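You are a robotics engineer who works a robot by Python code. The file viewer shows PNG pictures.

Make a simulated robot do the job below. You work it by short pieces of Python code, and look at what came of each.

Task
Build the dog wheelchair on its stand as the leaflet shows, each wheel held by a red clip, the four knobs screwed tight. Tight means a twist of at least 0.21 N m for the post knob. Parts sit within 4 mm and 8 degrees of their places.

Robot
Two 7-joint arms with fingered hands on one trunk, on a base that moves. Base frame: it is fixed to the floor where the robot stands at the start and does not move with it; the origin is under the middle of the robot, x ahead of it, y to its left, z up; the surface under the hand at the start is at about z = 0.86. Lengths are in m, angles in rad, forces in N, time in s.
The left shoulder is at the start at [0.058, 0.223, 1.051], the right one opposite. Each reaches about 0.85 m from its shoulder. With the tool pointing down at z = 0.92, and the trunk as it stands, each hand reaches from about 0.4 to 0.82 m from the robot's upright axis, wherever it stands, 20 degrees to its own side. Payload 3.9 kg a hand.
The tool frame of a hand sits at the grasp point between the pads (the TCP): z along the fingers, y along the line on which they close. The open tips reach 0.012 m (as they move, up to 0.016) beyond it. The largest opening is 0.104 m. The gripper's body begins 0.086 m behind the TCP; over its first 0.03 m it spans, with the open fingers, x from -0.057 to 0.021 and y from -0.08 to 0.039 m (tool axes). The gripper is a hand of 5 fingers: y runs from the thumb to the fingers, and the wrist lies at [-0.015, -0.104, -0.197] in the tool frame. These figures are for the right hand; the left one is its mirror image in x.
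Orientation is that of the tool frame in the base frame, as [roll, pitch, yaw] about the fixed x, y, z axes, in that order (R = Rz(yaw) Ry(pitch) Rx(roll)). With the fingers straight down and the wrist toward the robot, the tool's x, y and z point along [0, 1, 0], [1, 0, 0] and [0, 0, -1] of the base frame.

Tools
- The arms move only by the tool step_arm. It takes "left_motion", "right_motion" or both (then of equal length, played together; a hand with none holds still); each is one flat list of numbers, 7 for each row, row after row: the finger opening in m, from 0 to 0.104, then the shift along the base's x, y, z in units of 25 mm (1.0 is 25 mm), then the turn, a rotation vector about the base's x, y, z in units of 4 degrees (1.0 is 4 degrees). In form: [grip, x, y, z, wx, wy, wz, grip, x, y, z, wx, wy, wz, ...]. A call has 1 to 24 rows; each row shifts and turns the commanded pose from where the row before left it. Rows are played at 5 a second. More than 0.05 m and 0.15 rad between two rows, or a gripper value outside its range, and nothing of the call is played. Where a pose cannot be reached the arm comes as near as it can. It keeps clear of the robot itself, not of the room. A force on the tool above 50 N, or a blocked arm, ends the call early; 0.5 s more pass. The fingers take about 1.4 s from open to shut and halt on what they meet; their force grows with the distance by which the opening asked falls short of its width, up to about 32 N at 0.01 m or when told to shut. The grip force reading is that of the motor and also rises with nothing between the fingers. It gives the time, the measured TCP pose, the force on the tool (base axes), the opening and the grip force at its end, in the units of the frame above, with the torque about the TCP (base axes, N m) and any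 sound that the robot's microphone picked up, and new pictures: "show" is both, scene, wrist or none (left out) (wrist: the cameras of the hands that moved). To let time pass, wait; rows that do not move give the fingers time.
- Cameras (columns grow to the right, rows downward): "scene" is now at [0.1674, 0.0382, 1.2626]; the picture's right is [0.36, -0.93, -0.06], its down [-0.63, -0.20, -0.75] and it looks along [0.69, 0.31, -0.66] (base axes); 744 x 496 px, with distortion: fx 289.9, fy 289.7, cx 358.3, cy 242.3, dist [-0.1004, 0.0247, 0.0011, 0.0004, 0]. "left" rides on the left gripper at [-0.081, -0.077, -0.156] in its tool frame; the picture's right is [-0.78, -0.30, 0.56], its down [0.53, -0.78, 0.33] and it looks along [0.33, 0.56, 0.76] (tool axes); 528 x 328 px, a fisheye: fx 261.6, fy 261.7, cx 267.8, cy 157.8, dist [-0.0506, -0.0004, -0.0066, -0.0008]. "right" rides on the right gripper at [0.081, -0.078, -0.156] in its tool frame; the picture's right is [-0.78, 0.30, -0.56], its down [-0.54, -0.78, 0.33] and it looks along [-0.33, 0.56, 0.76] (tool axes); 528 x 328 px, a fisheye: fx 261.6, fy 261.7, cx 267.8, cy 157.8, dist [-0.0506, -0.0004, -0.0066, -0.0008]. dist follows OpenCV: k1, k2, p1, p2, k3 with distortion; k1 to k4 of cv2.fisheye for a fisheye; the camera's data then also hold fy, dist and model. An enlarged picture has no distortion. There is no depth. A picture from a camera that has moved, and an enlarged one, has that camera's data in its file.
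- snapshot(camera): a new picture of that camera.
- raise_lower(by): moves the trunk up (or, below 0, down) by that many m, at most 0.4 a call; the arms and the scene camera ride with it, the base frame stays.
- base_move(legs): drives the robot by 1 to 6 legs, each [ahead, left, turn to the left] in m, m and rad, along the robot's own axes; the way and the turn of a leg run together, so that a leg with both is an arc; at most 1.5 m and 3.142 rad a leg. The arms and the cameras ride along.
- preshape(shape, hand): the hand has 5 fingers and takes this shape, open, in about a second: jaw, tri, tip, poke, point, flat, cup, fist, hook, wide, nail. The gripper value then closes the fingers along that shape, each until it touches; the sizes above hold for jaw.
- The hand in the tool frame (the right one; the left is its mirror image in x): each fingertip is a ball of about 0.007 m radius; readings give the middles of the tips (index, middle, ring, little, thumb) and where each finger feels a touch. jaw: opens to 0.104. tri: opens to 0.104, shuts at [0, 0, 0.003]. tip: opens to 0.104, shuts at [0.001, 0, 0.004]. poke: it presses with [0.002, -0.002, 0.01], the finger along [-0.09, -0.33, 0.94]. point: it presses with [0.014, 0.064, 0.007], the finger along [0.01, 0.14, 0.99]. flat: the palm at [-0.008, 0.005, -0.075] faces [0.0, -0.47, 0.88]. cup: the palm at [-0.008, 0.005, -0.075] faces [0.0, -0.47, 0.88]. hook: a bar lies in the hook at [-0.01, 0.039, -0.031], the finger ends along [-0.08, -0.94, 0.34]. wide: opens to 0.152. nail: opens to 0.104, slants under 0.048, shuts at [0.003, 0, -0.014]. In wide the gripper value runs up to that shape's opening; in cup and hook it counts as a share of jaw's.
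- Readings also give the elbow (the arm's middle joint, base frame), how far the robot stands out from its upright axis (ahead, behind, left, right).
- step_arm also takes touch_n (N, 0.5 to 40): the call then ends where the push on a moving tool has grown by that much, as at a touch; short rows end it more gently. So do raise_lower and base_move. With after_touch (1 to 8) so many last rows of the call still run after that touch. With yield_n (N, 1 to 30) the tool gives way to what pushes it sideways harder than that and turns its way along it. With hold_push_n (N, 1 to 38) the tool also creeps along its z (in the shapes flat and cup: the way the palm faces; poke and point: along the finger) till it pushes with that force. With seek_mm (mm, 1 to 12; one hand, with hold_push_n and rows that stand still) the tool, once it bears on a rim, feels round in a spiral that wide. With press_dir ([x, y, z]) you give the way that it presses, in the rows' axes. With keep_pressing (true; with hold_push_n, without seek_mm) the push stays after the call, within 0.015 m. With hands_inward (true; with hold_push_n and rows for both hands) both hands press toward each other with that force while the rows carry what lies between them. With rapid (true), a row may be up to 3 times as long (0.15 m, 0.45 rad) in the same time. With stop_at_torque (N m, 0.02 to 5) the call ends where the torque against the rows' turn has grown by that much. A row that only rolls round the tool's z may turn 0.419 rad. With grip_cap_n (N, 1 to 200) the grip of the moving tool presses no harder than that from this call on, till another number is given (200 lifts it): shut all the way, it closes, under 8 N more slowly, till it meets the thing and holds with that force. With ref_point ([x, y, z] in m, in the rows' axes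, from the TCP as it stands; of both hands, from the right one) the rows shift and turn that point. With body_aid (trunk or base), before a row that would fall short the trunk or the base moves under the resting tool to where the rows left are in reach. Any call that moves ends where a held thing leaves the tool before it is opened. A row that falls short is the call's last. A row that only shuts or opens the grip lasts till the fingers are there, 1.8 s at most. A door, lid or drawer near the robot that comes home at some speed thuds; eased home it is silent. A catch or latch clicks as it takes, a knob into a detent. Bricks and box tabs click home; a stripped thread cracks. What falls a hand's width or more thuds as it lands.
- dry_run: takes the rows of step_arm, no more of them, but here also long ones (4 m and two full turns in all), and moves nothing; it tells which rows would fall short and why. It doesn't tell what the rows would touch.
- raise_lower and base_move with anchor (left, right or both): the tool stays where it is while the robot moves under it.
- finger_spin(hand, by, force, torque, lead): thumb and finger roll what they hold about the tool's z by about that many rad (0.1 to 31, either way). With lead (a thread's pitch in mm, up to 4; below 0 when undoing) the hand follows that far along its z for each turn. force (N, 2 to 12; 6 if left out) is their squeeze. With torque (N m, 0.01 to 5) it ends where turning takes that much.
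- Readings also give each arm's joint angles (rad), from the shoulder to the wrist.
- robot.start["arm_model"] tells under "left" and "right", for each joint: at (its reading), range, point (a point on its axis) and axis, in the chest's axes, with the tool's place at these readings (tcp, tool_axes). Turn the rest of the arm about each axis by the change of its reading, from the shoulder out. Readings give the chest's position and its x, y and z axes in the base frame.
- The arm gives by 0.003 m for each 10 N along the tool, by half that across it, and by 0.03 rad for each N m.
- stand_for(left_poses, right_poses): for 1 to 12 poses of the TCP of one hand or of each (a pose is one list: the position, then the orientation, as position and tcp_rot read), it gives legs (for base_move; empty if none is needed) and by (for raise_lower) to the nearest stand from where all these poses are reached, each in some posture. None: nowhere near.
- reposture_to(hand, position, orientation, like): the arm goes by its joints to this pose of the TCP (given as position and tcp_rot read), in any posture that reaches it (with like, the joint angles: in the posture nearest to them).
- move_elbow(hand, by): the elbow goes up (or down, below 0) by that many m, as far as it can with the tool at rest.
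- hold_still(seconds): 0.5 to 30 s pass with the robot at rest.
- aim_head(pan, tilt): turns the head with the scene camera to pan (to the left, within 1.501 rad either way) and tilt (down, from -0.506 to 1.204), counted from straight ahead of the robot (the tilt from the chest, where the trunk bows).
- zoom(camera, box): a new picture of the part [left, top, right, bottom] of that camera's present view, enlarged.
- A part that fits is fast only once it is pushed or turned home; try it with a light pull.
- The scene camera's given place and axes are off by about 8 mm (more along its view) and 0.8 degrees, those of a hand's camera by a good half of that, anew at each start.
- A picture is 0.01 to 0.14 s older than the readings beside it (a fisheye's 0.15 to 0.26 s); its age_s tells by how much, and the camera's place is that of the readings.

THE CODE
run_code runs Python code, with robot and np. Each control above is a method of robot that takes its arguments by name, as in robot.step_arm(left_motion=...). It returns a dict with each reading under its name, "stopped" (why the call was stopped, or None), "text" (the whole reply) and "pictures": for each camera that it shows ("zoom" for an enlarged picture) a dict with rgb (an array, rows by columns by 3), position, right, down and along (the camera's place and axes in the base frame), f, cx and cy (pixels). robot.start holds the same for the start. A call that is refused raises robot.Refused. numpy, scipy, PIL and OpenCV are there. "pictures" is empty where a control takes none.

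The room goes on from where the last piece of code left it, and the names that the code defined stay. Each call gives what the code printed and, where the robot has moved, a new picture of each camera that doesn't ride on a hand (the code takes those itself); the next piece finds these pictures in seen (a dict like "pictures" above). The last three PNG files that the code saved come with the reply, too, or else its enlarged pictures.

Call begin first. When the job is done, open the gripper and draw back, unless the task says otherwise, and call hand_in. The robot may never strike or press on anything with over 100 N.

Request:
begin()

```text
The code runs in /workdir/runs/start0.
clock: 0.0
left_position: [0.3842, 0.4376, 1.2123]
left_tcp_rot: [3.14, 0.002, 1.571]
left_force: [-0.6, -0.5, 0.2]
left_ft_torque: [-0.02, -0.05, 0.0]
left_finger_gap: 0.1039
left_grasp_force: 0.0
left_shape: jaw
left_fingertips: [[-0.0059, 0.058, 0.0032], [0.0118, 0.0594, 0.0037], [0.0282, 0.0602, 0.0], [0.0434, 0.0567, -0.0185], [0.0004, -0.0591, 0.0018]]
left_joint angles: [0.312, 2.075, 0.572, 1.545, 2.007, -1.595, 0.241]
left_elbow: [0.049, 0.5031, 1.2204]
right_position: [0.4366, 0.0142, 1.1401]
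right_tcp_rot: [-3.14, 0.0, 1.572]
right_force: [0.1, -0.1, -0.2]
right_ft_torque: [-0.01, -0.02, 0.01]
right_finger_gap: 0.1034
right_grasp_force: 0.1
right_shape: jaw
right_fingertips: [[0.0057, 0.0578, 0.0035], [-0.0102, 0.0583, 0.0038], [-0.0278, 0.0586, 0.0004], [-0.0433, 0.0568, -0.0191], [0.0005, -0.0592, 0.0023]]
right_joint angles: [2.351, 0.264, -1.328, 1.667, -1.58, 1.805, -1.742]
right_elbow: [0.319, -0.2905, 1.2416]
trunk travel left (down, up): [-0.175, 0.216]
robot x, y, heading: [0.0015, -0.0019, -0.001]
stands out: [0.513, 0.424, 0.578, 0.351]
chest position: [0.0187, 0.0013, 1.0569]
chest axes: [[0.9859, -0.0003, -0.1674], [0.0, 1.0, -0.0019], [0.1674, 0.0018, 0.9859]]
head pan, tilt: [0.374, 0.56]
at 0 s; pictures: scene
```

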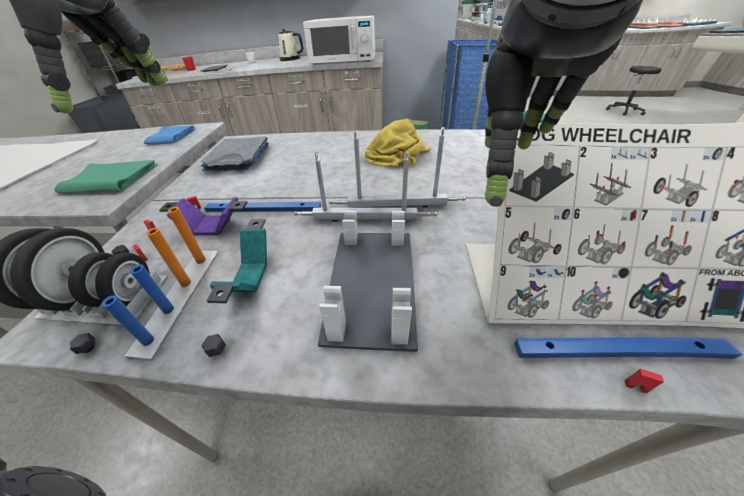

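```python
print(robot.start.keys())
print(robot.start['arm_model'])
p=robot.start['pictures']['scene']
print({k:v for k,v in p.items() if k!='rgb'})
r=robot.aim_head(pan=-0.3,tilt=0.5)
print(r['text'])
```

```text
dict_keys(['stopped', 'text', 'clock', 'left_position', 'left_tcp_rot', 'left_force', 'left_ft_torque', 'left_finger_gap', 'left_grasp_force', 'left_shape', 'left_fingertips', 'left_joint angles', 'left_elbow', 'right_position', 'right_tcp_rot', 'right_force', 'right_ft_torque', 'right_finger_gap', 'right_grasp_force', 'right_shape', 'right_fingertips', 'right_joint angles', 'right_elbow', 'trunk travel left (down, up)', 'robot x, y, heading', 'stands out', 'chest position', 'chest axes', 'head pan, tilt', 'pictures', 'arm_model'])
{'left': {'at': [0.31241, 2.07432, 0.57317, 1.54427, 2.00661, -1.59523, 0.24103], 'range': [[-1.15192, 2.96706], [-0.40143, 2.56563], [-2.56563, 2.56563], [0.03491, 2.51327], [-2.86234, 2.86234], [-2.00713, 2.00713], [-3.00197, 3.00197]], 'point': [[0.039, 0.1516, 0.0008], [0.0389, 0.2211, 0.0009], [0.0243, 0.3071, 0.0462], [0.0032, 0.5025, 0.166], [0.0626, 0.4969, 0.2448], [0.1961, 0.4477, 0.3933], [0.2361, 0.4478, 0.3555]], 'axis': [[0.0003, -1.0, -0.0018], [0.9513, -0.0003, 0.3082], [0.149, -0.875, -0.4607], [0.7425, 0.4067, -0.5322], [-0.6488, 0.2394, -0.7223], [-0.1627, -0.9709, -0.1757], [-0.7272, -0.0023, 0.6864]], 'slides': [False, False, False, False, False, False, False], 'tcp': [0.3321, 0.4332, 0.2163], 'tool_axes': [[-0.0011, 1.0, 0.0022], [0.9858, 0.0008, 0.1677], [0.1677, 0.0024, -0.9858]]}, 'right': {'at': [2.35166, 0.2632, -1.32854, 1.66749, -1.57865, 1.80537, -1.74184], 'range': [[-1.15192, 2.96706], [-0.40143, 2.56563], [-2.56563, 2.56563], [0.03491, 2.51327], [-2.86234, 2.86234], [-2.00713, 2.00713], [-3.00197, 3.00197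]], 'point': [[0.0391, -0.1555, 0.0002], [0.0391, -0.225, 0.0001], [0.1064, -0.2507, 0.0669], [0.2638, -0.2918, 0.2298], [0.272, -0.2026, 0.2713], [0.2605, -0.0056, 0.3295], [0.3004, -0.0055, 0.2917]], 'axis': [[0.0003, -1.0, -0.0018], [0.7045, 0.0015, -0.7097], [0.6853, -0.2611, 0.6798], [-0.7282, -0.233, 0.6446], [-0.0562, 0.9576, 0.2826], [-0.6773, 0.1714, -0.7154], [0.7265, 0.0027, -0.6872]], 'slides': [False, False, False, False, False, False, False], 'tcp': [0.3963, 0.01, 0.1524], 'tool_axes': [[-0.0011, 1.0, 0.0027], [0.986, 0.0006, 0.1666], [0.1666, 0.0029, -0.986]]}}
{'position': array([0.1674, 0.0382, 1.2626]), 'right': array([ 0.359 , -0.9315, -0.0592]), 'down': array([-0.6299, -0.195 , -0.7518]), 'along': array([ 0.6887,  0.3072, -0.6567]), 'f': 289.9, 'cx': 358.3, 'cy': 242.3, 'fy': 289.7, 'dist': array([-0.1004,  0.0247,  0.0011,  0.0004,  0.    ]), 'model': 'radial', 'age_s': 0.099}
clock: 1.4
left_position: [0.3841, 0.4373, 1.2125]
left_tcp_rot: [-3.141, 0.002, 1.571]
left_force: [-0.5, 0.0, 0.0]
left_ft_torque: [-0.04, 0.0, 0.04]
left_finger_gap: 0.1039
left_grasp_force: 0.1
left_shape: jaw
left_fingertips: [[-0.0059, 0.058, 0.0032], [0.0118, 0.0594, 0.0037], [0.0282, 0.0602, 0.0], [0.0434, 0.0567, -0.0185], [0.0004, -0.0591, 0.0018]]
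left_joint angles: [0.312, 2.075, 0.574, 1.543, 2.009, -1.595, 0.241]
left_elbow: [0.049, 0.5031, 1.2204]
right_position: [0.437, 0.0142, 1.1401]
right_tcp_rot: [-3.14, 0.001, 1.572]
right_force: [0.1, -0.8, 0.5]
right_ft_torque: [-0.01, 0.02, 0.04]
right_finger_gap: 0.1034
right_grasp_force: 0.1
right_shape: jaw
right_fingertips: [[0.0057, 0.0578, 0.0035], [-0.0102, 0.0583, 0.0038], [-0.0278, 0.0586, 0.0004], [-0.0433, 0.0568, -0.0191], [0.0005, -0.0592, 0.0023]]
right_joint angles: [2.351, 0.262, -1.33, 1.665, -1.58, 1.806, -1.744]
right_elbow: [0.3178, -0.2876, 1.2401]
trunk travel left (down, up): [-0.175, 0.216]
robot x, y, heading: [0.0015, -0.0019, -0.001]
stands out: [0.513, 0.424, 0.578, 0.351]
chest position: [0.0187, 0.0012, 1.0569]
chest axes: [[0.9859, -0.0003, -0.1674], [0.0, 1.0, -0.0018], [0.1674, 0.0018, 0.9859]]
head pan, tilt: [-0.298, 0.499]
at 1 s; pictures: scene
```

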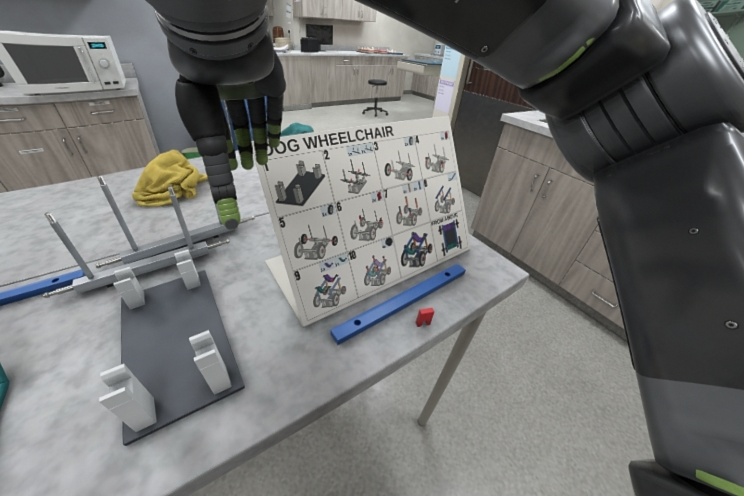

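```python
from PIL import Image
import cv2
def save(p,name):
    Image.fromarray(p['rgb'] if isinstance(p,dict) else p).save(name)
def zoom(cam,box,name=None):
    r=robot.zoom(camera=cam,box=box)
    p=r['pictures']['zoom']
    if name: save(p,name)
    return p
p=zoom('scene',[255,110,485,330],'a.png'); print(p['rgb'].shape,{k:v for k,v in p.items() if k!='rgb'})
p=zoom('scene',[265,140,385,220],'b.png')
p=zoom('scene',[360,125,470,205],'c.png')
```

```text
(500, 744, 3) {'position': array([ 0.1724, -0.0272,  1.268 ]), 'right': array([-0.2901, -0.9556,  0.051 ]), 'down': array([-0.5984,  0.1396, -0.7889]), 'along': array([ 0.7468, -0.2594, -0.6123]), 'f': 636.1, 'cx': 344.6, 'cy': 302.6, 'age_s': 0.114}
at 1 s; pictures: a.png, b.png, c.png
```

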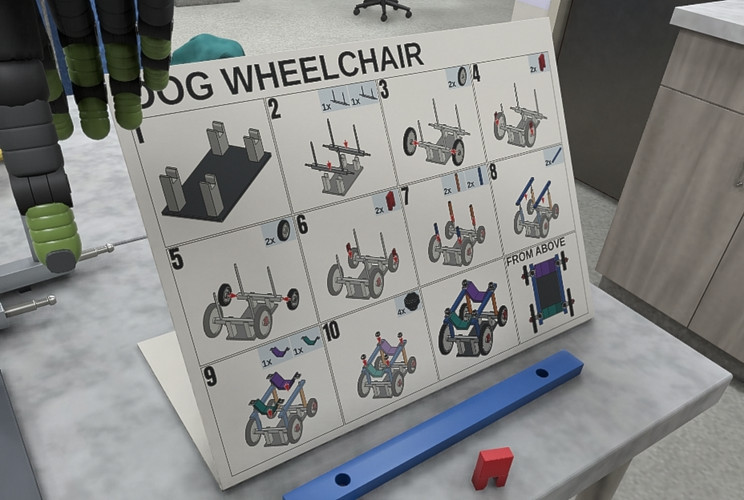

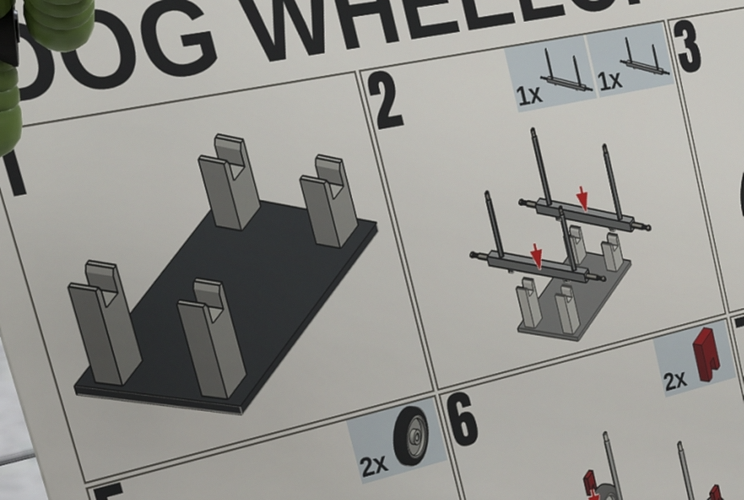

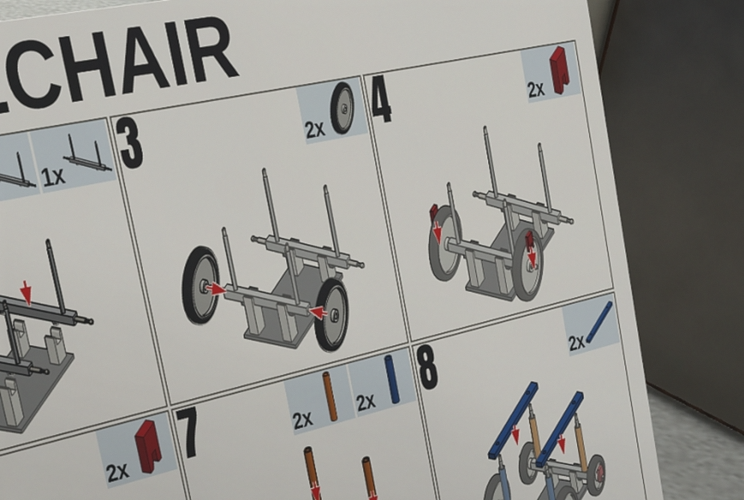

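```python
def montage(ps,name,cols=2):
    ims=[p['rgb'] if isinstance(p,dict) else p for p in ps]
    h=max(i.shape[0] for i in ims); w=max(i.shape[1] for i in ims)
    rows=(len(ims)+cols-1)//cols
    M=np.zeros((rows*h,cols*w,3),np.uint8)
    for k,i in enumerate(ims):
        M[(k//cols)*h:(k//cols)*h+i.shape[0],(k%cols)*w:(k%cols)*w+i.shape[1]]=i
    Image.fromarray(M).save(name)
cs=[(357,172),(398,166),(435,158),(315,238),(367,224),(408,207),(444,196),(329,288),(376,267),(415,247),(449,236)]
ps=[zoom('scene',[c[0]-42,c[1]-30,c[0]+42,c[1]+30]) for c in cs]
montage(ps[:4],'a.png');montage(ps[4:8],'b.png');montage(ps[8:],'c.png')
```

```text
at 1 s; pictures: a.png, b.png, c.png
```

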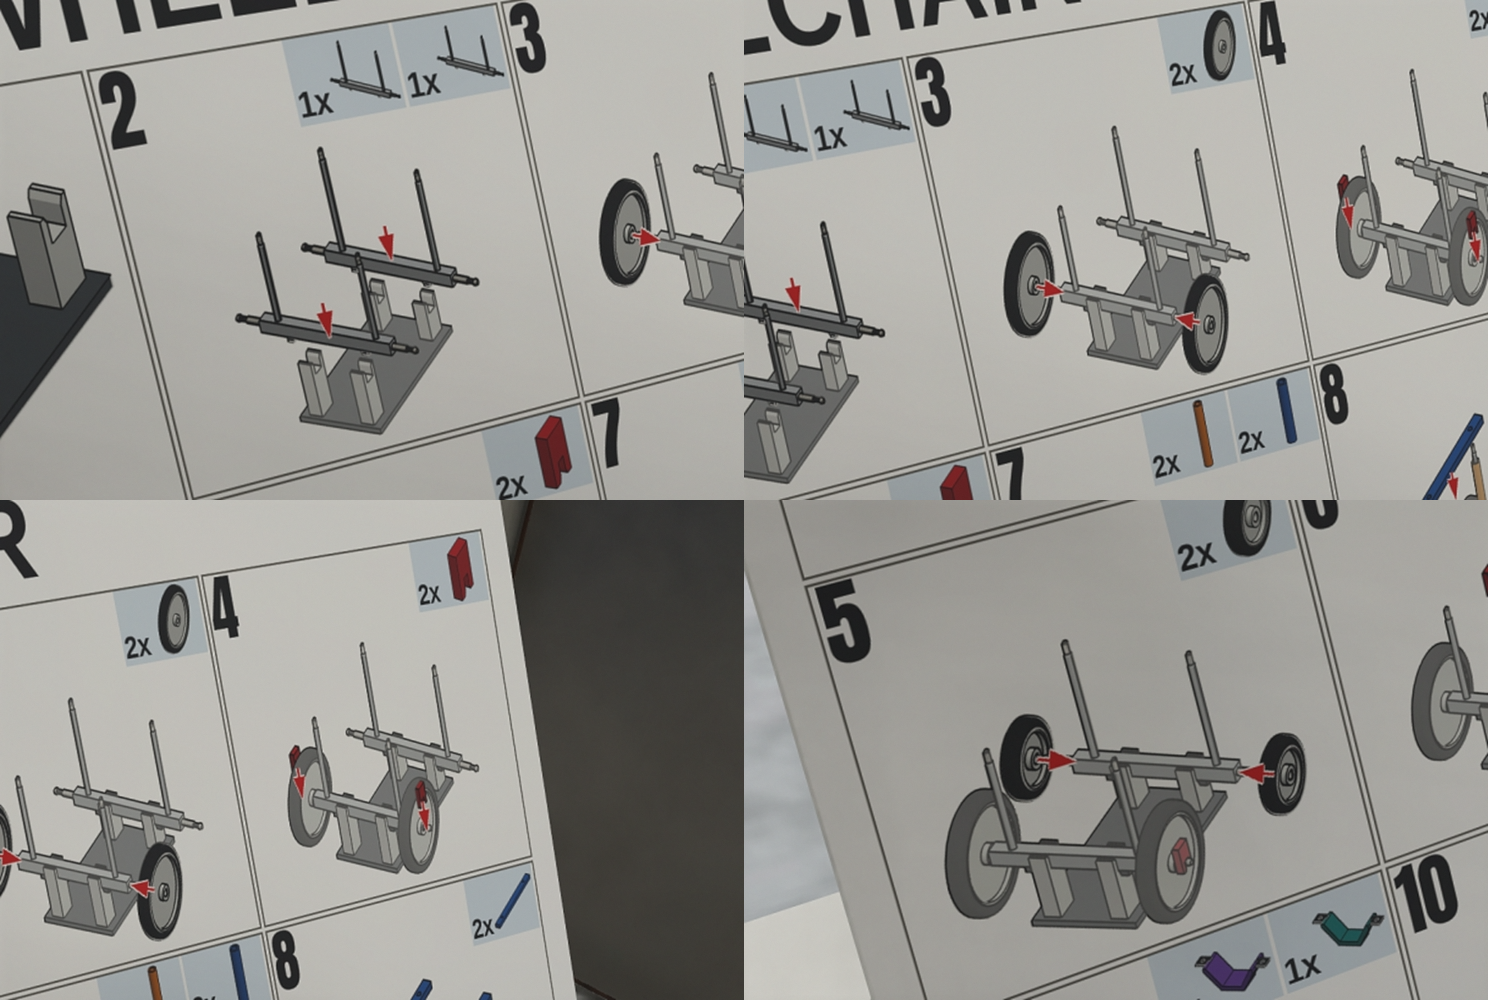

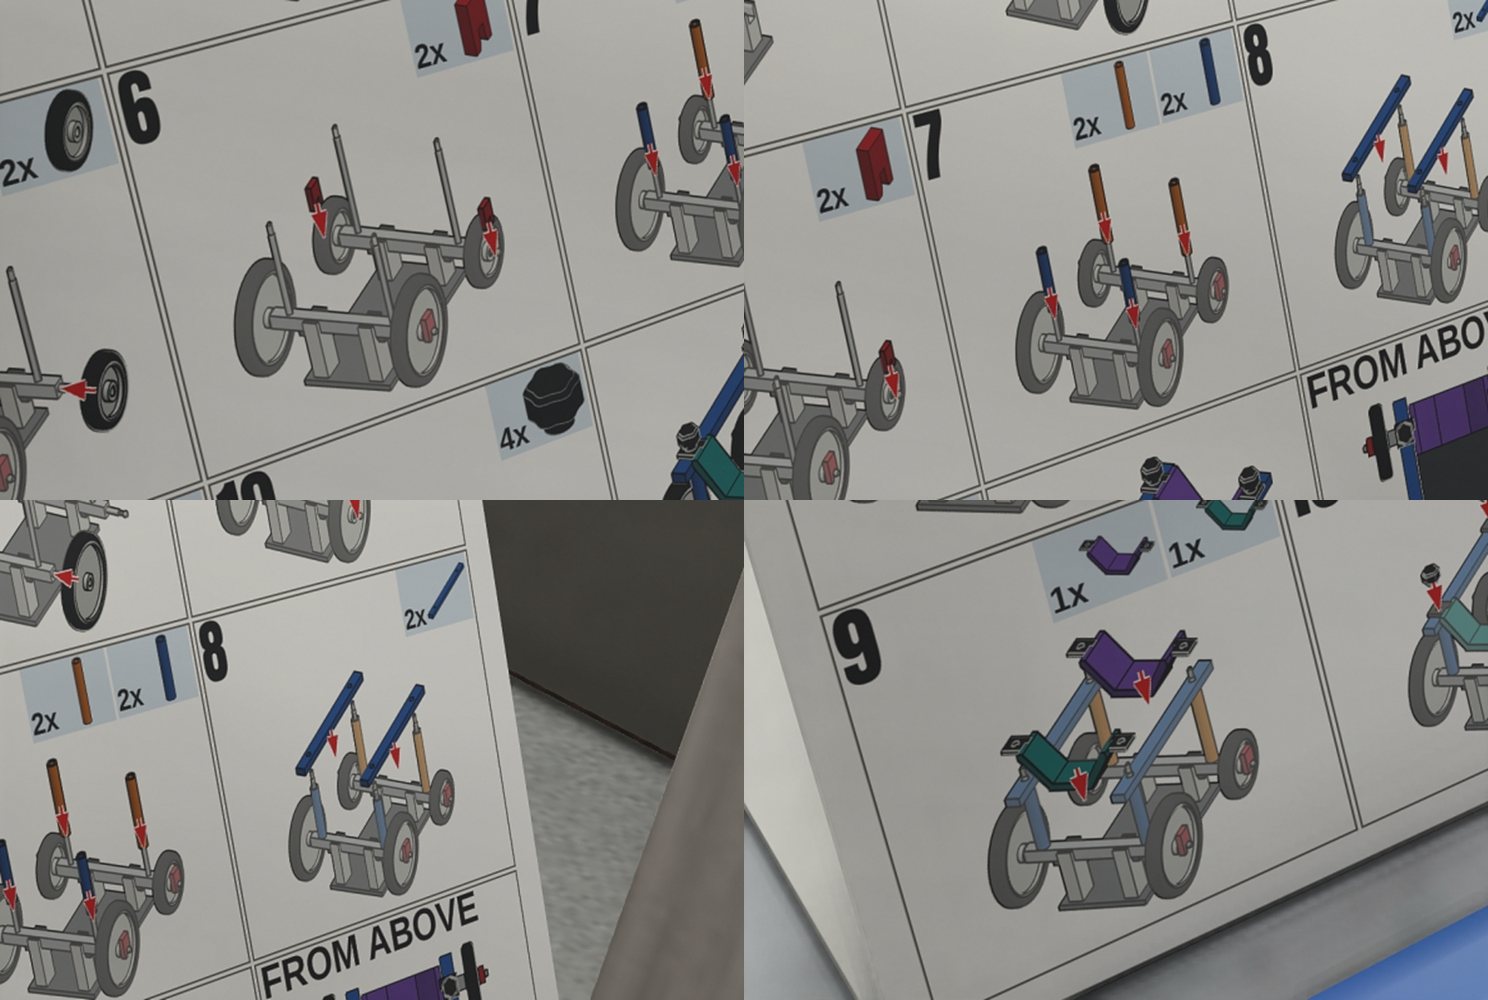

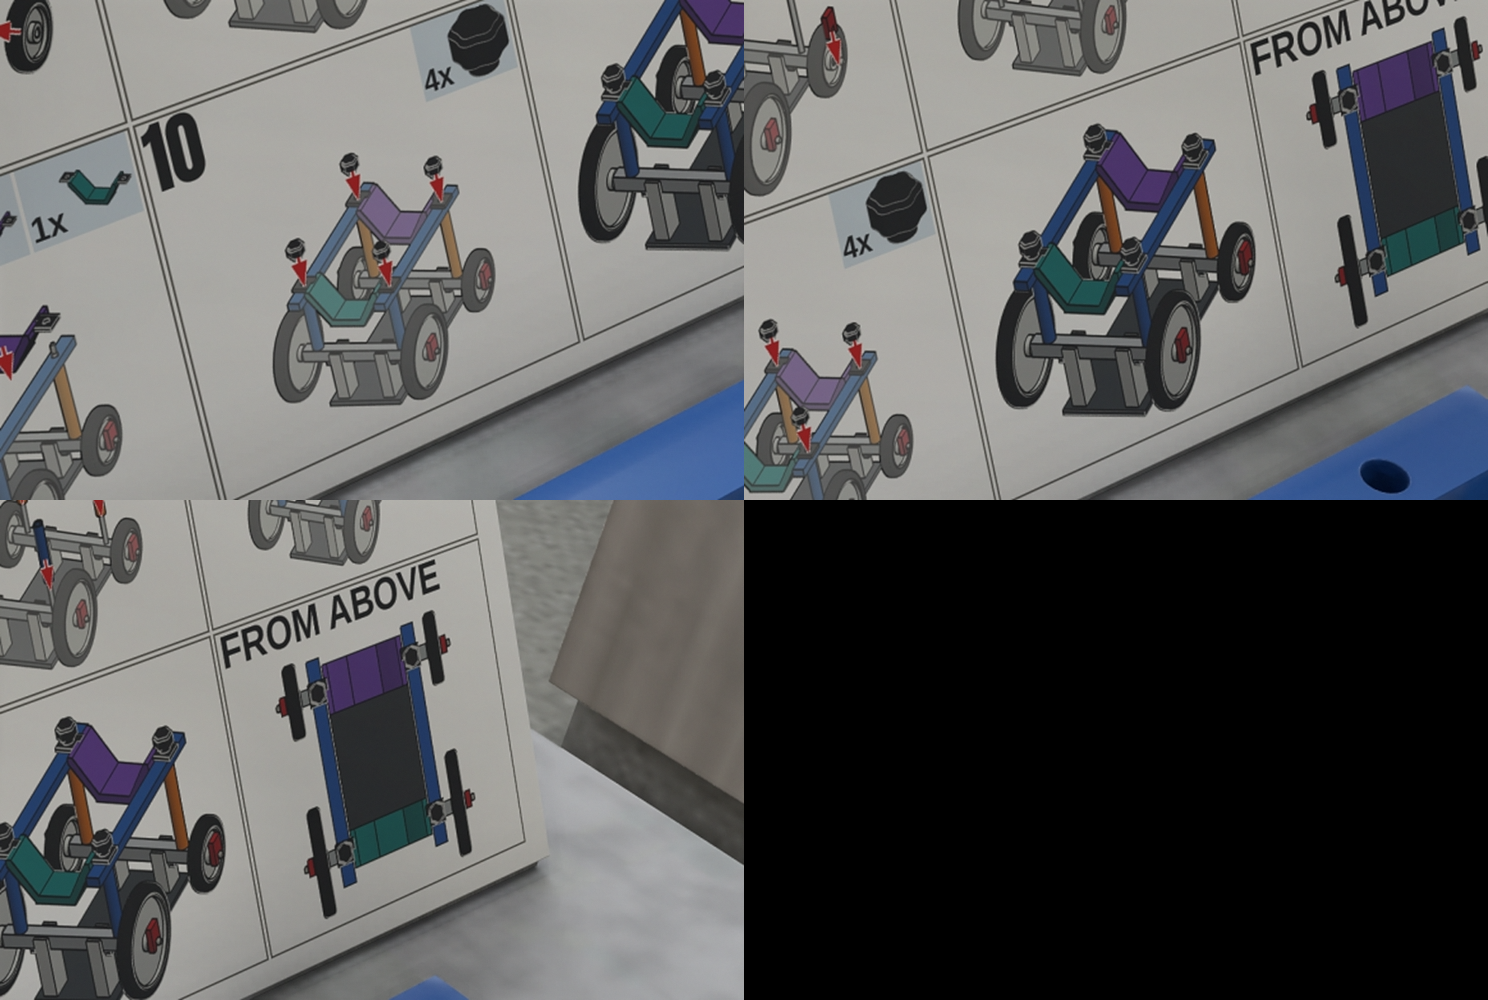

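```python
r=robot.aim_head(pan=0.8,tilt=0.6)
S1=r['pictures']['scene']
print({k:v for k,v in S1.items() if k!='rgb'})
import time
```

```text
{'position': array([0.1429, 0.0719, 1.2626]), 'right': array([ 0.7069, -0.6973, -0.1187]), 'down': array([-0.5271, -0.4075, -0.7457]), 'along': array([ 0.4716,  0.5897, -0.6556]), 'f': 289.9, 'cx': 358.3, 'cy': 242.3, 'fy': 289.7, 'dist': array([-0.1004,  0.0247,  0.0011,  0.0004,  0.    ]), 'model': 'radial', 'age_s': 0.109}
at 3 s; pictures: scene
```

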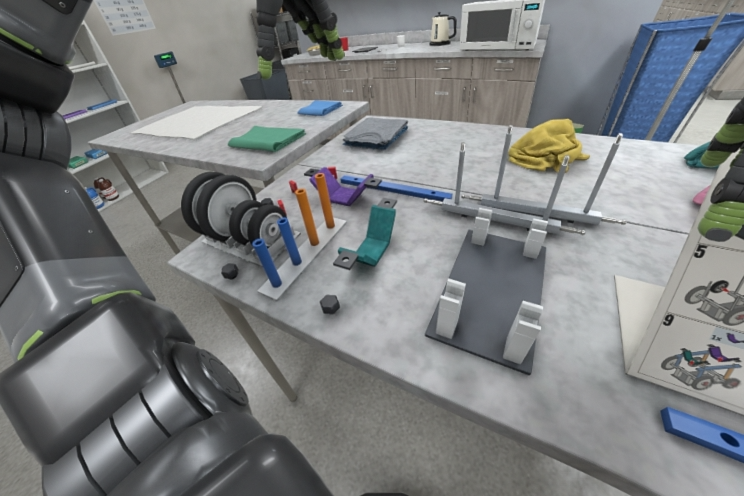

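```python
Z1=zoom('scene',[165,150,345,310],'a.png')
Z2=zoom('scene',[275,150,425,280],'b.png')
Z3=zoom('scene',[410,110,640,270],'c.png')
```

```text
at 3 s; pictures: a.png, b.png, c.png
```

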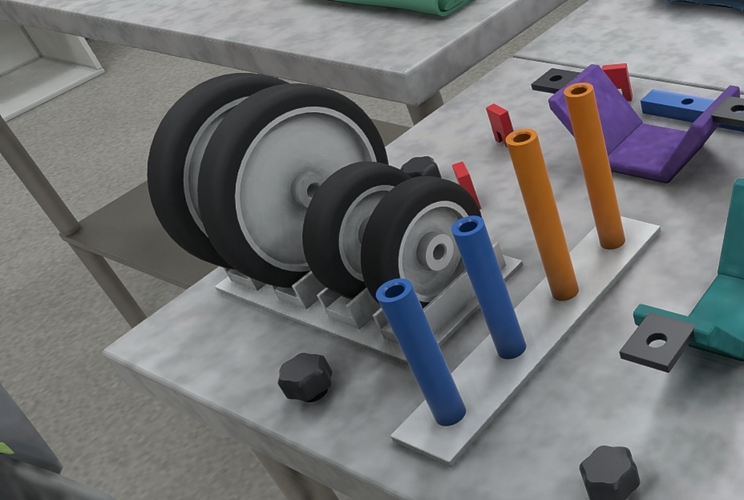

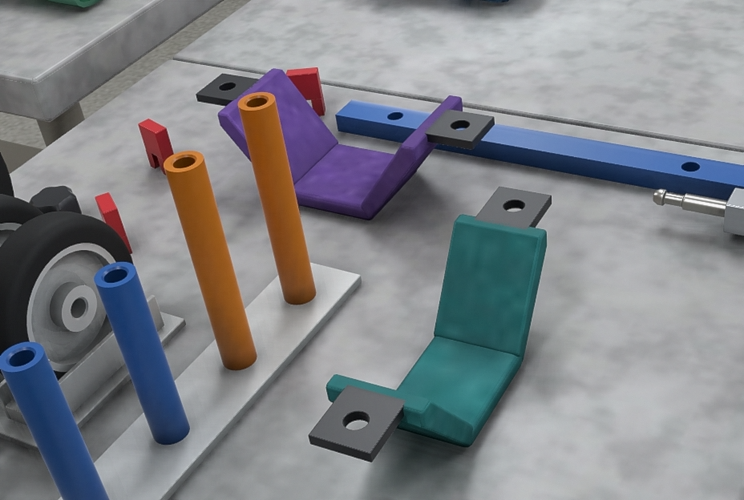

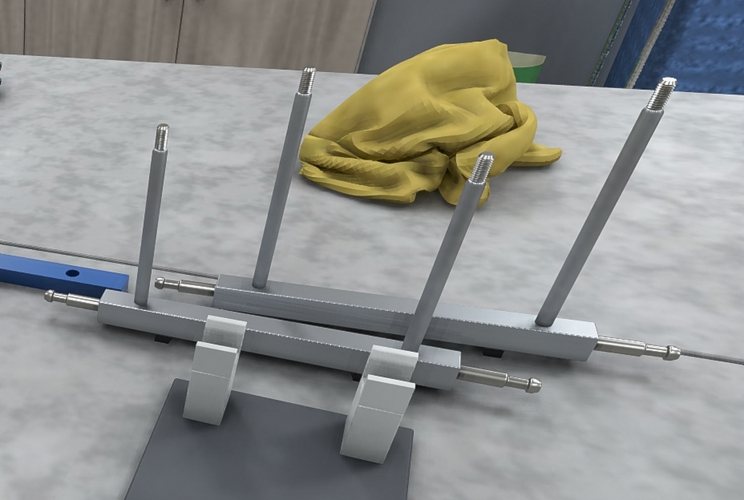

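```python
lib = r'''
import numpy as np, cv2, time
from PIL import Image, ImageDraw
from scipy.spatial.transform import Rotation as Rot
np.set_printoptions(precision=4,suppress=True,linewidth=160)
def camR(p): return np.array([p['right'],p['down'],p['along']],float).T
def camK(p): return np.array([[p['f'],0,p['cx']],[0,p.get('fy',p['f']),p['cy']],[0,0,1.]])
def ray(p,uv):
    uv=np.array(uv,float).reshape(-1,1,2)
    m=p.get('model')
    if m is None or 'dist' not in p: n=cv2.undistortPoints(uv,camK(p),None)
    elif m=='radial': n=cv2.undistortPointsIter(uv,camK(p),np.array(p['dist'],float),None,None,(3,100,1e-9))
    else: n=cv2.fisheye.undistortPoints(uv,camK(p),np.array(p['dist'],float))
    n=n.reshape(-1,2); d=np.c_[n,np.ones(len(n))]@camR(p).T
    d/=np.linalg.norm(d,axis=1)[:,None]
    return d[0] if len(d)==1 else d
def proj(p,X):
    X=np.array(X,float).reshape(-1,3); c=(X-p['position'])@np.linalg.inv(camR(p)).T
    m=p.get('model'); K=camK(p)
    z=np.maximum(c[:,2],1e-6); x=c[:,0]/z;y=c[:,1]/z
    if m is None or 'dist' not in p: pass
    elif m=='radial':
        k1,k2,p1,p2,k3=p['dist']; r2=x*x+y*y; f=1+k1*r2+k2*r2**2+k3*r2**3
        x,y=x*f+2*p1*x*y+p2*(r2+2*x*x), y*f+p1*(r2+2*y*y)+2*p2*x*y
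    else:
        k=p['dist']; r=np.hypot(x,y)+1e-12; t=np.arctan(r); td=t*(1+k[0]*t**2+k[1]*t**4+k[2]*t**6+k[3]*t**8); x,y=x*td/r,y*td/r
    u=np.c_[K[0,0]*x+K[0,2],K[1,1]*y+K[1,2]]
    return u[0] if len(u)==1 else u
def onz(p,uv,z):
    d=ray(p,uv); o=np.array(p['position'])
    return o+d*((z-o[2])/d[...,2])[...,None]
def onplane(p,uv,P0,n):
    d=ray(p,uv); o=np.array(p['position']); n=np.array(n,float)
    return o+d*(((np.array(P0)-o)@n)/(d@n))[...,None]
def tri(*obs):
    A=np.zeros((3,3));b=np.zeros(3);L=[]
    for p,uv in obs:
        d=ray(p,uv);o=np.array(p['position']);M=np.eye(3)-np.outer(d,d);A+=M;b+=M@o;L.append((M,o))
    X=np.linalg.solve(A,b)
    return X,np.array([np.linalg.norm(M@(X-o)) for M,o in L])
def save(p,name):
    Image.fromarray(p['rgb'] if isinstance(p,dict) else p).save(name)
def montage(ps,name,cols=2):
    ims=[p['rgb'] if isinstance(p,dict) else p for p in ps]
    h=max(i.shape[0] for i in ims); w=max(i.shape[1] for i in ims)
    rows=(len(ims)+cols-1)//cols
    M=np.zeros((rows*h,cols*w,3),np.uint8)
    for k,i in enumerate(ims):
        M[(k//cols)*h:(k//cols)*h+i.shape[0],(k%cols)*w:(k%cols)*w+i.shape[1]]=i
    Image.fromarray(M).save(name)
def topview(p,x0,x1,y0,y1,z,res=0.001,grid=0.05):
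    xs=np.arange(x1,x0,-res);ys=np.arange(y1,y0,-res)
    X,Y=np.meshgrid(xs,ys,indexing='ij')
    u=proj(p,np.c_[X.ravel(),Y.ravel(),np.full(X.size,z)]).reshape(*X.shape,2).astype(np.float32)
    im=cv2.remap(p['rgb'],u[...,0],u[...,1],cv2.INTER_CUBIC)
    if grid:
        ov=im.copy()
        for gx in np.arange(np.ceil(x0/grid)*grid,x1,grid):
            r=int(round((x1-gx)/res));cv2.line(ov,(0,r),(im.shape[1],r),(255,255,0),1);cv2.putText(im,'%.3f'%gx,(2,r-2),0,0.4,(255,0,0),1);cv2.putText(ov,'%.3f'%gx,(2,r-2),0,0.4,(255,0,0),1)
        for gy in np.arange(np.ceil(y0/grid)*grid,y1,grid):
            c=int(round((y1-gy)/res));cv2.line(ov,(c,0),(c,im.shape[0]),(255,255,0),1);cv2.putText(im,'%.2f'%gy,(c+2,12),0,0.4,(255,0,0),1);cv2.putText(ov,'%.2f'%gy,(c+2,12),0,0.4,(255,0,0),1)
        im=cv2.addWeighted(im,0.7,ov,0.3,0)
    return im
'''
open('lib1.py','w').write(lib); exec(lib)
S0=robot.start['pictures']['scene']
save(topview(S0,0.15,1.0,-0.45,0.85,0.86),'a.png')
```

```text
at 3 s; pictures: a.png
```

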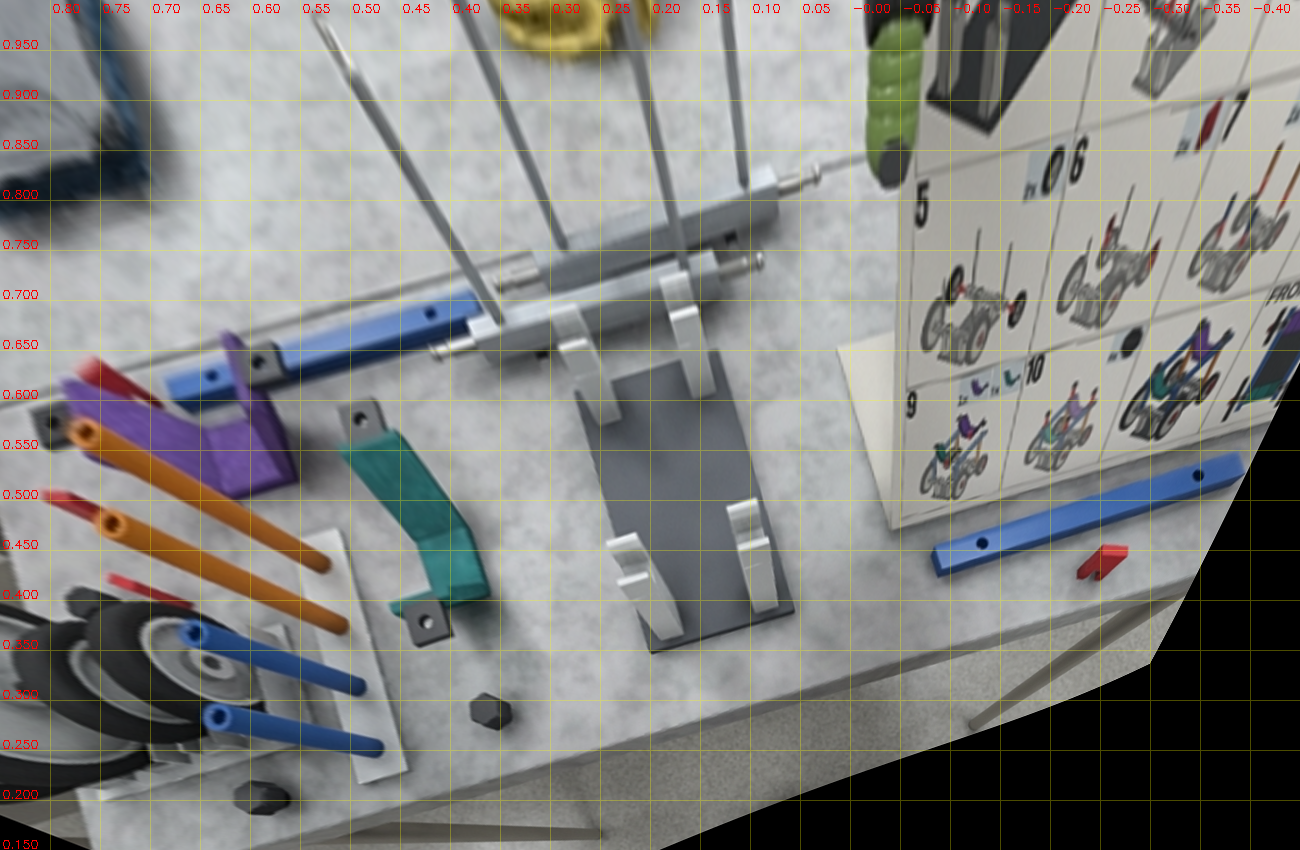

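```python
r=robot.raise_lower(by=0.12)
print(r['stopped'])
r=robot.base_move(legs=[[0,0,0.27]])
print(r['text'])
r=robot.aim_head(pan=0.3,tilt=0.85)
print(r['pictures']['scene']['position'])
```

```text
None
clock: 6.7
left_position: [0.2527, 0.5227, 1.3322]
left_tcp_rot: [3.142, -0.003, 1.84]
left_force: [-0.7, -0.2, -0.5]
left_ft_torque: [0.01, 0.03, 0.0]
left_finger_gap: 0.1037
left_grasp_force: 0.2
left_shape: jaw
left_fingertips: [[-0.0059, 0.058, 0.0032], [0.0118, 0.0594, 0.0037], [0.0282, 0.0602, 0.0], [0.0434, 0.0567, -0.0185], [0.0004, -0.0591, 0.0018]]
left_joint angles: [0.08, 2.136, 0.541, 1.489, 2.039, -1.482, 0.206]
left_elbow: [-0.1032, 0.483, 1.3634]
right_position: [0.4172, 0.1283, 1.2608]
right_tcp_rot: [-3.141, 0.0, 1.838]
right_force: [0.3, -0.2, -0.1]
right_ft_torque: [0.03, 0.05, -0.01]
right_finger_gap: 0.1034
right_grasp_force: 0.1
right_shape: jaw
right_fingertips: [[0.0057, 0.0578, 0.0035], [-0.0102, 0.0583, 0.0038], [-0.0278, 0.0586, 0.0004], [-0.0433, 0.0568, -0.0191], [0.0005, -0.0592, 0.0023]]
right_joint angles: [2.161, 0.251, -1.346, 1.585, -1.658, 1.773, -1.826]
right_elbow: [0.3573, -0.1987, 1.3528]
trunk travel left (down, up): [-0.295, 0.096]
robot x, y, heading: [-0.0011, 0.0003, 0.268]
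stands out: [0.512, 0.37, 0.569, 0.349]
chest position: [-0.0195, -0.003, 1.1804]
chest axes: [[0.9635, 0.2655, -0.0355], [-0.2657, 0.964, -0.0016], [0.0339, 0.0109, 0.9994]]
head pan, tilt: [0.799, 0.602]
[0.0784 0.0504 1.3781]
at 8 s; pictures: scene
```

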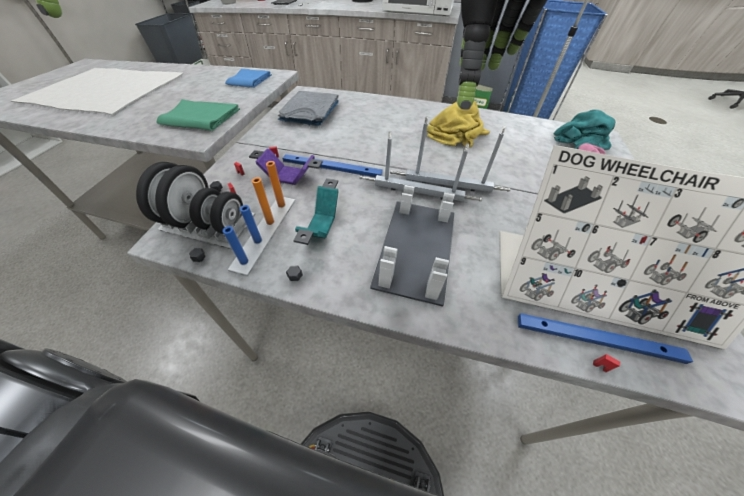

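```python
lib2 = r'''
TH=0.27
RW=Rot.from_euler('z',TH).as_matrix()   # W (table) -> base
def w2b(v): return RW@np.array(v,float)
def b2w(v): return RW.T@np.array(v,float)
ST={}
def upd(r):
    if 'left_position' in r: ST.clear(); ST.update(r)
    return r
def pose(h,r=None):
    r=r or ST
    return b2w(r[h+'_position']), RW.T@Rot.from_euler('xyz',r[h+'_tcp_rot']).as_matrix()
def force(h,r=None): return b2w((r or ST)[h+'_force'])
def torque(h,r=None): return b2w((r or ST)[h+'_ft_torque'])
CAL={}  # cam -> (dpos in cam axes, drot in cam axes)
def wpic(p,cam,r=None):
    q=dict(p); q['cam']=cam
    q['pos0']=b2w(p['position']); R=RW.T@camR(p); U,_,V=np.linalg.svd(R); q['R0']=U@V
    return recal(q)
def recal(q):
    q['position']=q['pos0']; R=q['R0']
    if q['cam'] in CAL:
        dp,dr=CAL[q['cam']]; Rb=q.get('Rbase',R)
        q['position']=q['pos0']+Rb@dp; R=Rot.from_rotvec(Rb@dr).as_matrix()@R
    q['right'],q['down'],q['along']=R.T
    return q
def snap(cam,name=None):
    r=robot.snapshot(camera=cam); p=wpic(r['pictures'][cam],cam)
    if name: save(p,name)
    return p
def zoom(cam,box,name=None):
    r=robot.zoom(camera=cam,box=[int(round(b)) for b in box]); p=wpic(r['pictures']['zoom'],cam)
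    if name: save(p,name)
    return p
def look(cam,X,half=40,name=None,base=None):
    base=base or snap(cam); u=proj(base,X); H,Wd=base['rgb'].shape[:2]
    hw,hh=half*1.5,half
    cx=min(max(u[0],hw),Wd-hw); cy=min(max(u[1],hh),H-hh)
    return zoom(cam,[cx-hw,cy-hh,cx+hw,cy+hh],name)
RD=np.array([[0,1,0],[1,0,0],[0,0,-1.]]).T   # fingers down, wrist toward robot
def rot(ax,deg): return Rot.from_euler(ax,deg,degrees=True).as_matrix()
def ori(yaw=0,pitch=0,roll=0):
    # pitch>0: fingers swing forward (away from robot); roll about W x ; yaw about z last
    return rot('z',yaw)@rot('x',roll)@rot('y',-pitch)@RD
GR={'left':0.104,'right':0.104}
def mkrows(p0,R0,p1,R1,g,v=0.03,w=0.1,n=None):
    d=np.array(p1)-p0; rv=Rot.from_matrix(R1@R0.T).as_rotvec()
    n=n or int(max(1,np.ceil(np.linalg.norm(d)/v),np.ceil(np.linalg.norm(rv)/w)))
    return [[g,*(w2b(d)/n/0.025),*(w2b(rv)/n/np.radians(4))] for _ in range(n)]
def row(g,d=(0,0,0),rv=(0,0,0)):
    return [g,*(w2b(d)/0.025),*(w2b(rv)/4.0)]   # rv in degrees
def play(h,rows,**kw):
    r=None
    for i in range(0,len(rows),24):
        r=upd(robot.step_arm(**{h+'_motion':[float(x) for rr in rows[i:i+24] for x in rr]},**kw))
        if r['stopped']: print('STOPPED:',r['stopped']); break
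    GR[h]=rows[-1][0]
    for l in r['text'].split('\n'):
        if any(k in l.lower() for k in ('sound','short','click','thud','heard','crack')): print('  >',l)
    return r
def st(h):
    p,R=pose(h); 
    e=Rot.from_matrix(R@RD.T).as_euler('yxz',degrees=True)
    print(h,'p',p,'yaw,pitch,roll %.1f %.1f %.1f'%(e[2],-e[0],e[1]),'F',force(h).round(1),'T',torque(h).round(2),'gap',ST[h+'_finger_gap'],'gf',ST[h+'_grasp_force'])
def move(h,p=None,R=None,g=None,v=0.03,w=0.1,fix=0,quiet=False,**kw):
    p0,R0=pose(h); p=p0 if p is None else np.array(p,float); R=R0 if R is None else R; g=GR[h] if g is None else g
    r=play(h,mkrows(p0,R0,p,R,g,v,w),**kw)
    for i in range(fix):
        if r['stopped']: break
        p0,R0=pose(h)
        if np.linalg.norm(p0-p)<0.0004 and Rot.from_matrix(R@R0.T).magnitude()<0.004: break
        if np.linalg.norm(p0-p)>0.01: break
        r=play(h,mkrows(p0,R0,p,R,g,v,w))
    if not quiet: st(h)
    return r
def rel(h,d,g=None,v=0.03,quiet=False,**kw):
    g=GR[h] if g is None else g
    d=np.array(d,float); n=int(max(1,np.ceil(np.linalg.norm(d)/v-1e-9)))
    r=play(h,[row(g,d/n)]*n,**kw)
    if not quiet: st(h)
    return r
def grip(h,g,**kw):
    r=play(h,[row(g)]*3,**kw); st(h); return r
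def dry(h,*targets):
    p0,R0=pose(h); rows=[]
    for p,R in targets:
        rows+=mkrows(p0,R0,p,R,GR[h],n=1); p0,R0=np.array(p,float),R
    r=robot.dry_run(**{h+'_motion':[float(x) for rr in rows for x in rr]})
    return r['text']
def bpose(p,R): return [float(x) for x in w2b(p)],[float(x) for x in Rot.from_matrix(RW@R).as_euler('xyz')]
def head(pan,tilt):
    r=upd(robot.aim_head(pan=pan,tilt=tilt)); return wpic(r['pictures']['scene'],'scene')
def basepose():
    x,y,t=ST['robot x, y, heading']; return b2w([x,y,0])[:2],t-TH
'''
open('lib2.py','w').write(lib2); exec(lib2)
upd(r)
st('left');st('right')
L=snap('left','a.png');R_=snap('right','b.png')
S=snap('scene')
save(topview(S,0.2,0.9,-0.6,0.8,0.86),'c.png')
r=robot.zoom(camera='left',box=[200,100,320,180]);print({k:v for k,v in r['pictures']['zoom'].items() if k!='rgb'}, r['pictures']['zoom']['rgb'].shape)
r=robot.snapshot(camera='left');print({k:v for k,v in r['pictures']['left'].items() if k!='rgb'}); print(r.keys())
```

```text
left p [0.3826 0.437  1.3322] yaw,pitch,roll -0.0 -0.0 0.2 F [-0.7 -0.2 -0.1] T [0.02 0.03 0.01] gap 0.1037 gf 0.0
right p [0.4357 0.0143 1.2598] yaw,pitch,roll -0.2 -0.0 0.0 F [ 0.3 -0.5  0.5] T [-0.05  0.02  0.02] gap 0.1034 gf 0.1
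{'position': array([0.2008, 0.4246, 1.4859]), 'right': array([-0.0795, -0.8258, -0.5583]), 'down': array([-0.8908,  0.3102, -0.3321]), 'along': array([ 0.4474,  0.4709, -0.7603]), 'f': 1105.3, 'cx': 299.7, 'cy': 343.2, 'age_s': 0.231} (528, 528, 3)
{'position': array([0.2008, 0.4246, 1.4859]), 'right': array([-0.0795, -0.8258, -0.5583]), 'down': array([-0.8908,  0.3102, -0.3321]), 'along': array([ 0.4474,  0.4709, -0.7603]), 'f': 261.6, 'cx': 267.8, 'cy': 157.8, 'fy': 261.7, 'dist': array([-0.0506, -0.0004, -0.0066, -0.0008]), 'model': 'fisheye', 'age_s': 0.231}
dict_keys(['stopped', 'text', 'taken', 'pictures'])
at 8 s; pictures: a.png, b.png, c.png
```

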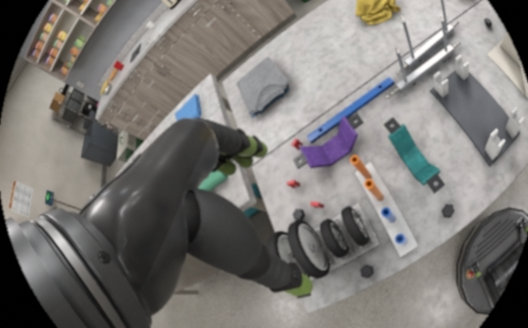

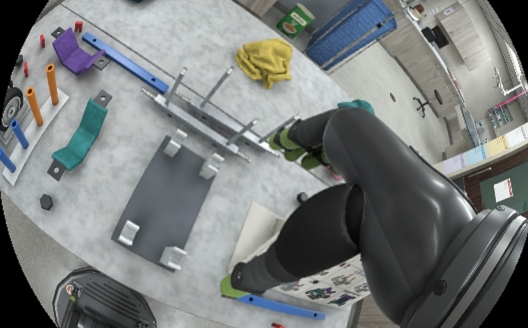

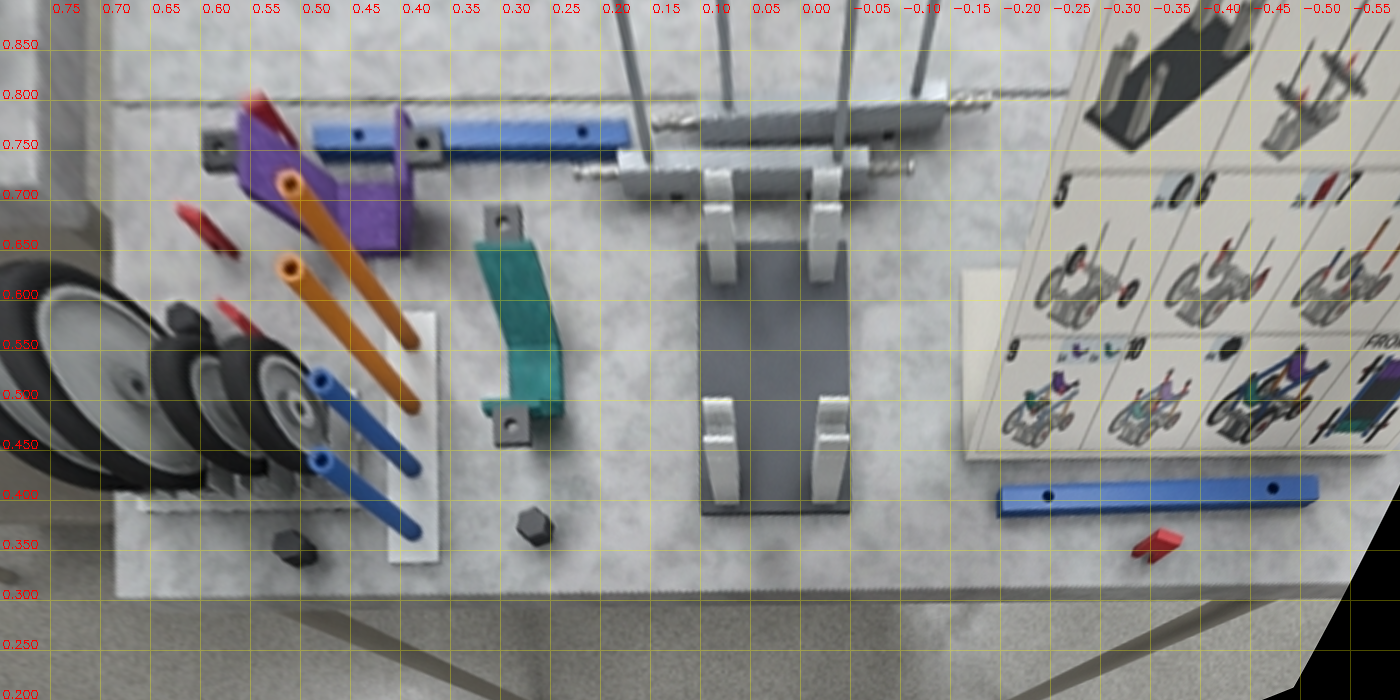

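```python
def tiles(cam):
    base=snap(cam); out=[]
    if cam=='scene':
        boxes=[[x,y,x+248,y+165] for x in (0,165,330,496) for y in (60,190,320)]
    elif cam=='left':
        boxes=[[x,y,x+170,y+170] for x in (210,340) for y in (0,150)]
    else:
        boxes=[[x,y,x+170,y+170] for x in (18,148) for y in (0,150)]
    for b in boxes:
        c=onz(base,[(b[0]+b[2])/2,(b[1]+b[3])/2],0.86)
        if 0.15<c[0]<1.3 and -0.7<c[1]<0.9: out.append(zoom(cam,b))
    return dict(cam=cam,base=base,z=out,state=dict(ST))
VIEWS=[]
t0=time.time()
for c in ('scene','left','right'): VIEWS.append(tiles(c))
print(time.time()-t0,[len(v['z']) for v in VIEWS])
montage(VIEWS[1]['z'],'a.png');montage(VIEWS[2]['z'],'b.png')
for tg in [((0.5,0.0,1.18),ori(0)),((0.55,0.0,1.2),ori(40)),((0.55,0.0,1.2),ori(-40)),((0.55,0.0,1.2),ori(0,30))]:
    print(dry('right',tg))
```

```text
33.190306186676025 [9, 4, 4]
every row is in reach
right fingertips at the last pose, as now bent (base frame): [[0.537, 0.153, 1.178], [0.542, 0.137, 1.177], [0.547, 0.12, 1.181], [0.549, 0.105, 1.2], [0.425, 0.116, 1.179]]
every row is in reach
right fingertips at the last pose, as now bent (base frame): [[0.558, 0.196, 1.198], [0.573, 0.187, 1.197], [0.587, 0.178, 1.201], [0.598, 0.168, 1.22], [0.497, 0.096, 1.199]]
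every row is in reach
right fingertips at the last pose, as now bent (base frame): [[0.586, 0.126, 1.198], [0.58, 0.11, 1.197], [0.573, 0.095, 1.201], [0.565, 0.082, 1.22], [0.477, 0.169, 1.199]]
every row is in reach
right fingertips at the last pose, as now bent (base frame): [[0.579, 0.165, 1.227], [0.585, 0.149, 1.227], [0.587, 0.132, 1.23], [0.58, 0.114, 1.246], [0.482, 0.131, 1.169]]
at 8 s; pictures: scene, a.png, b.png
```

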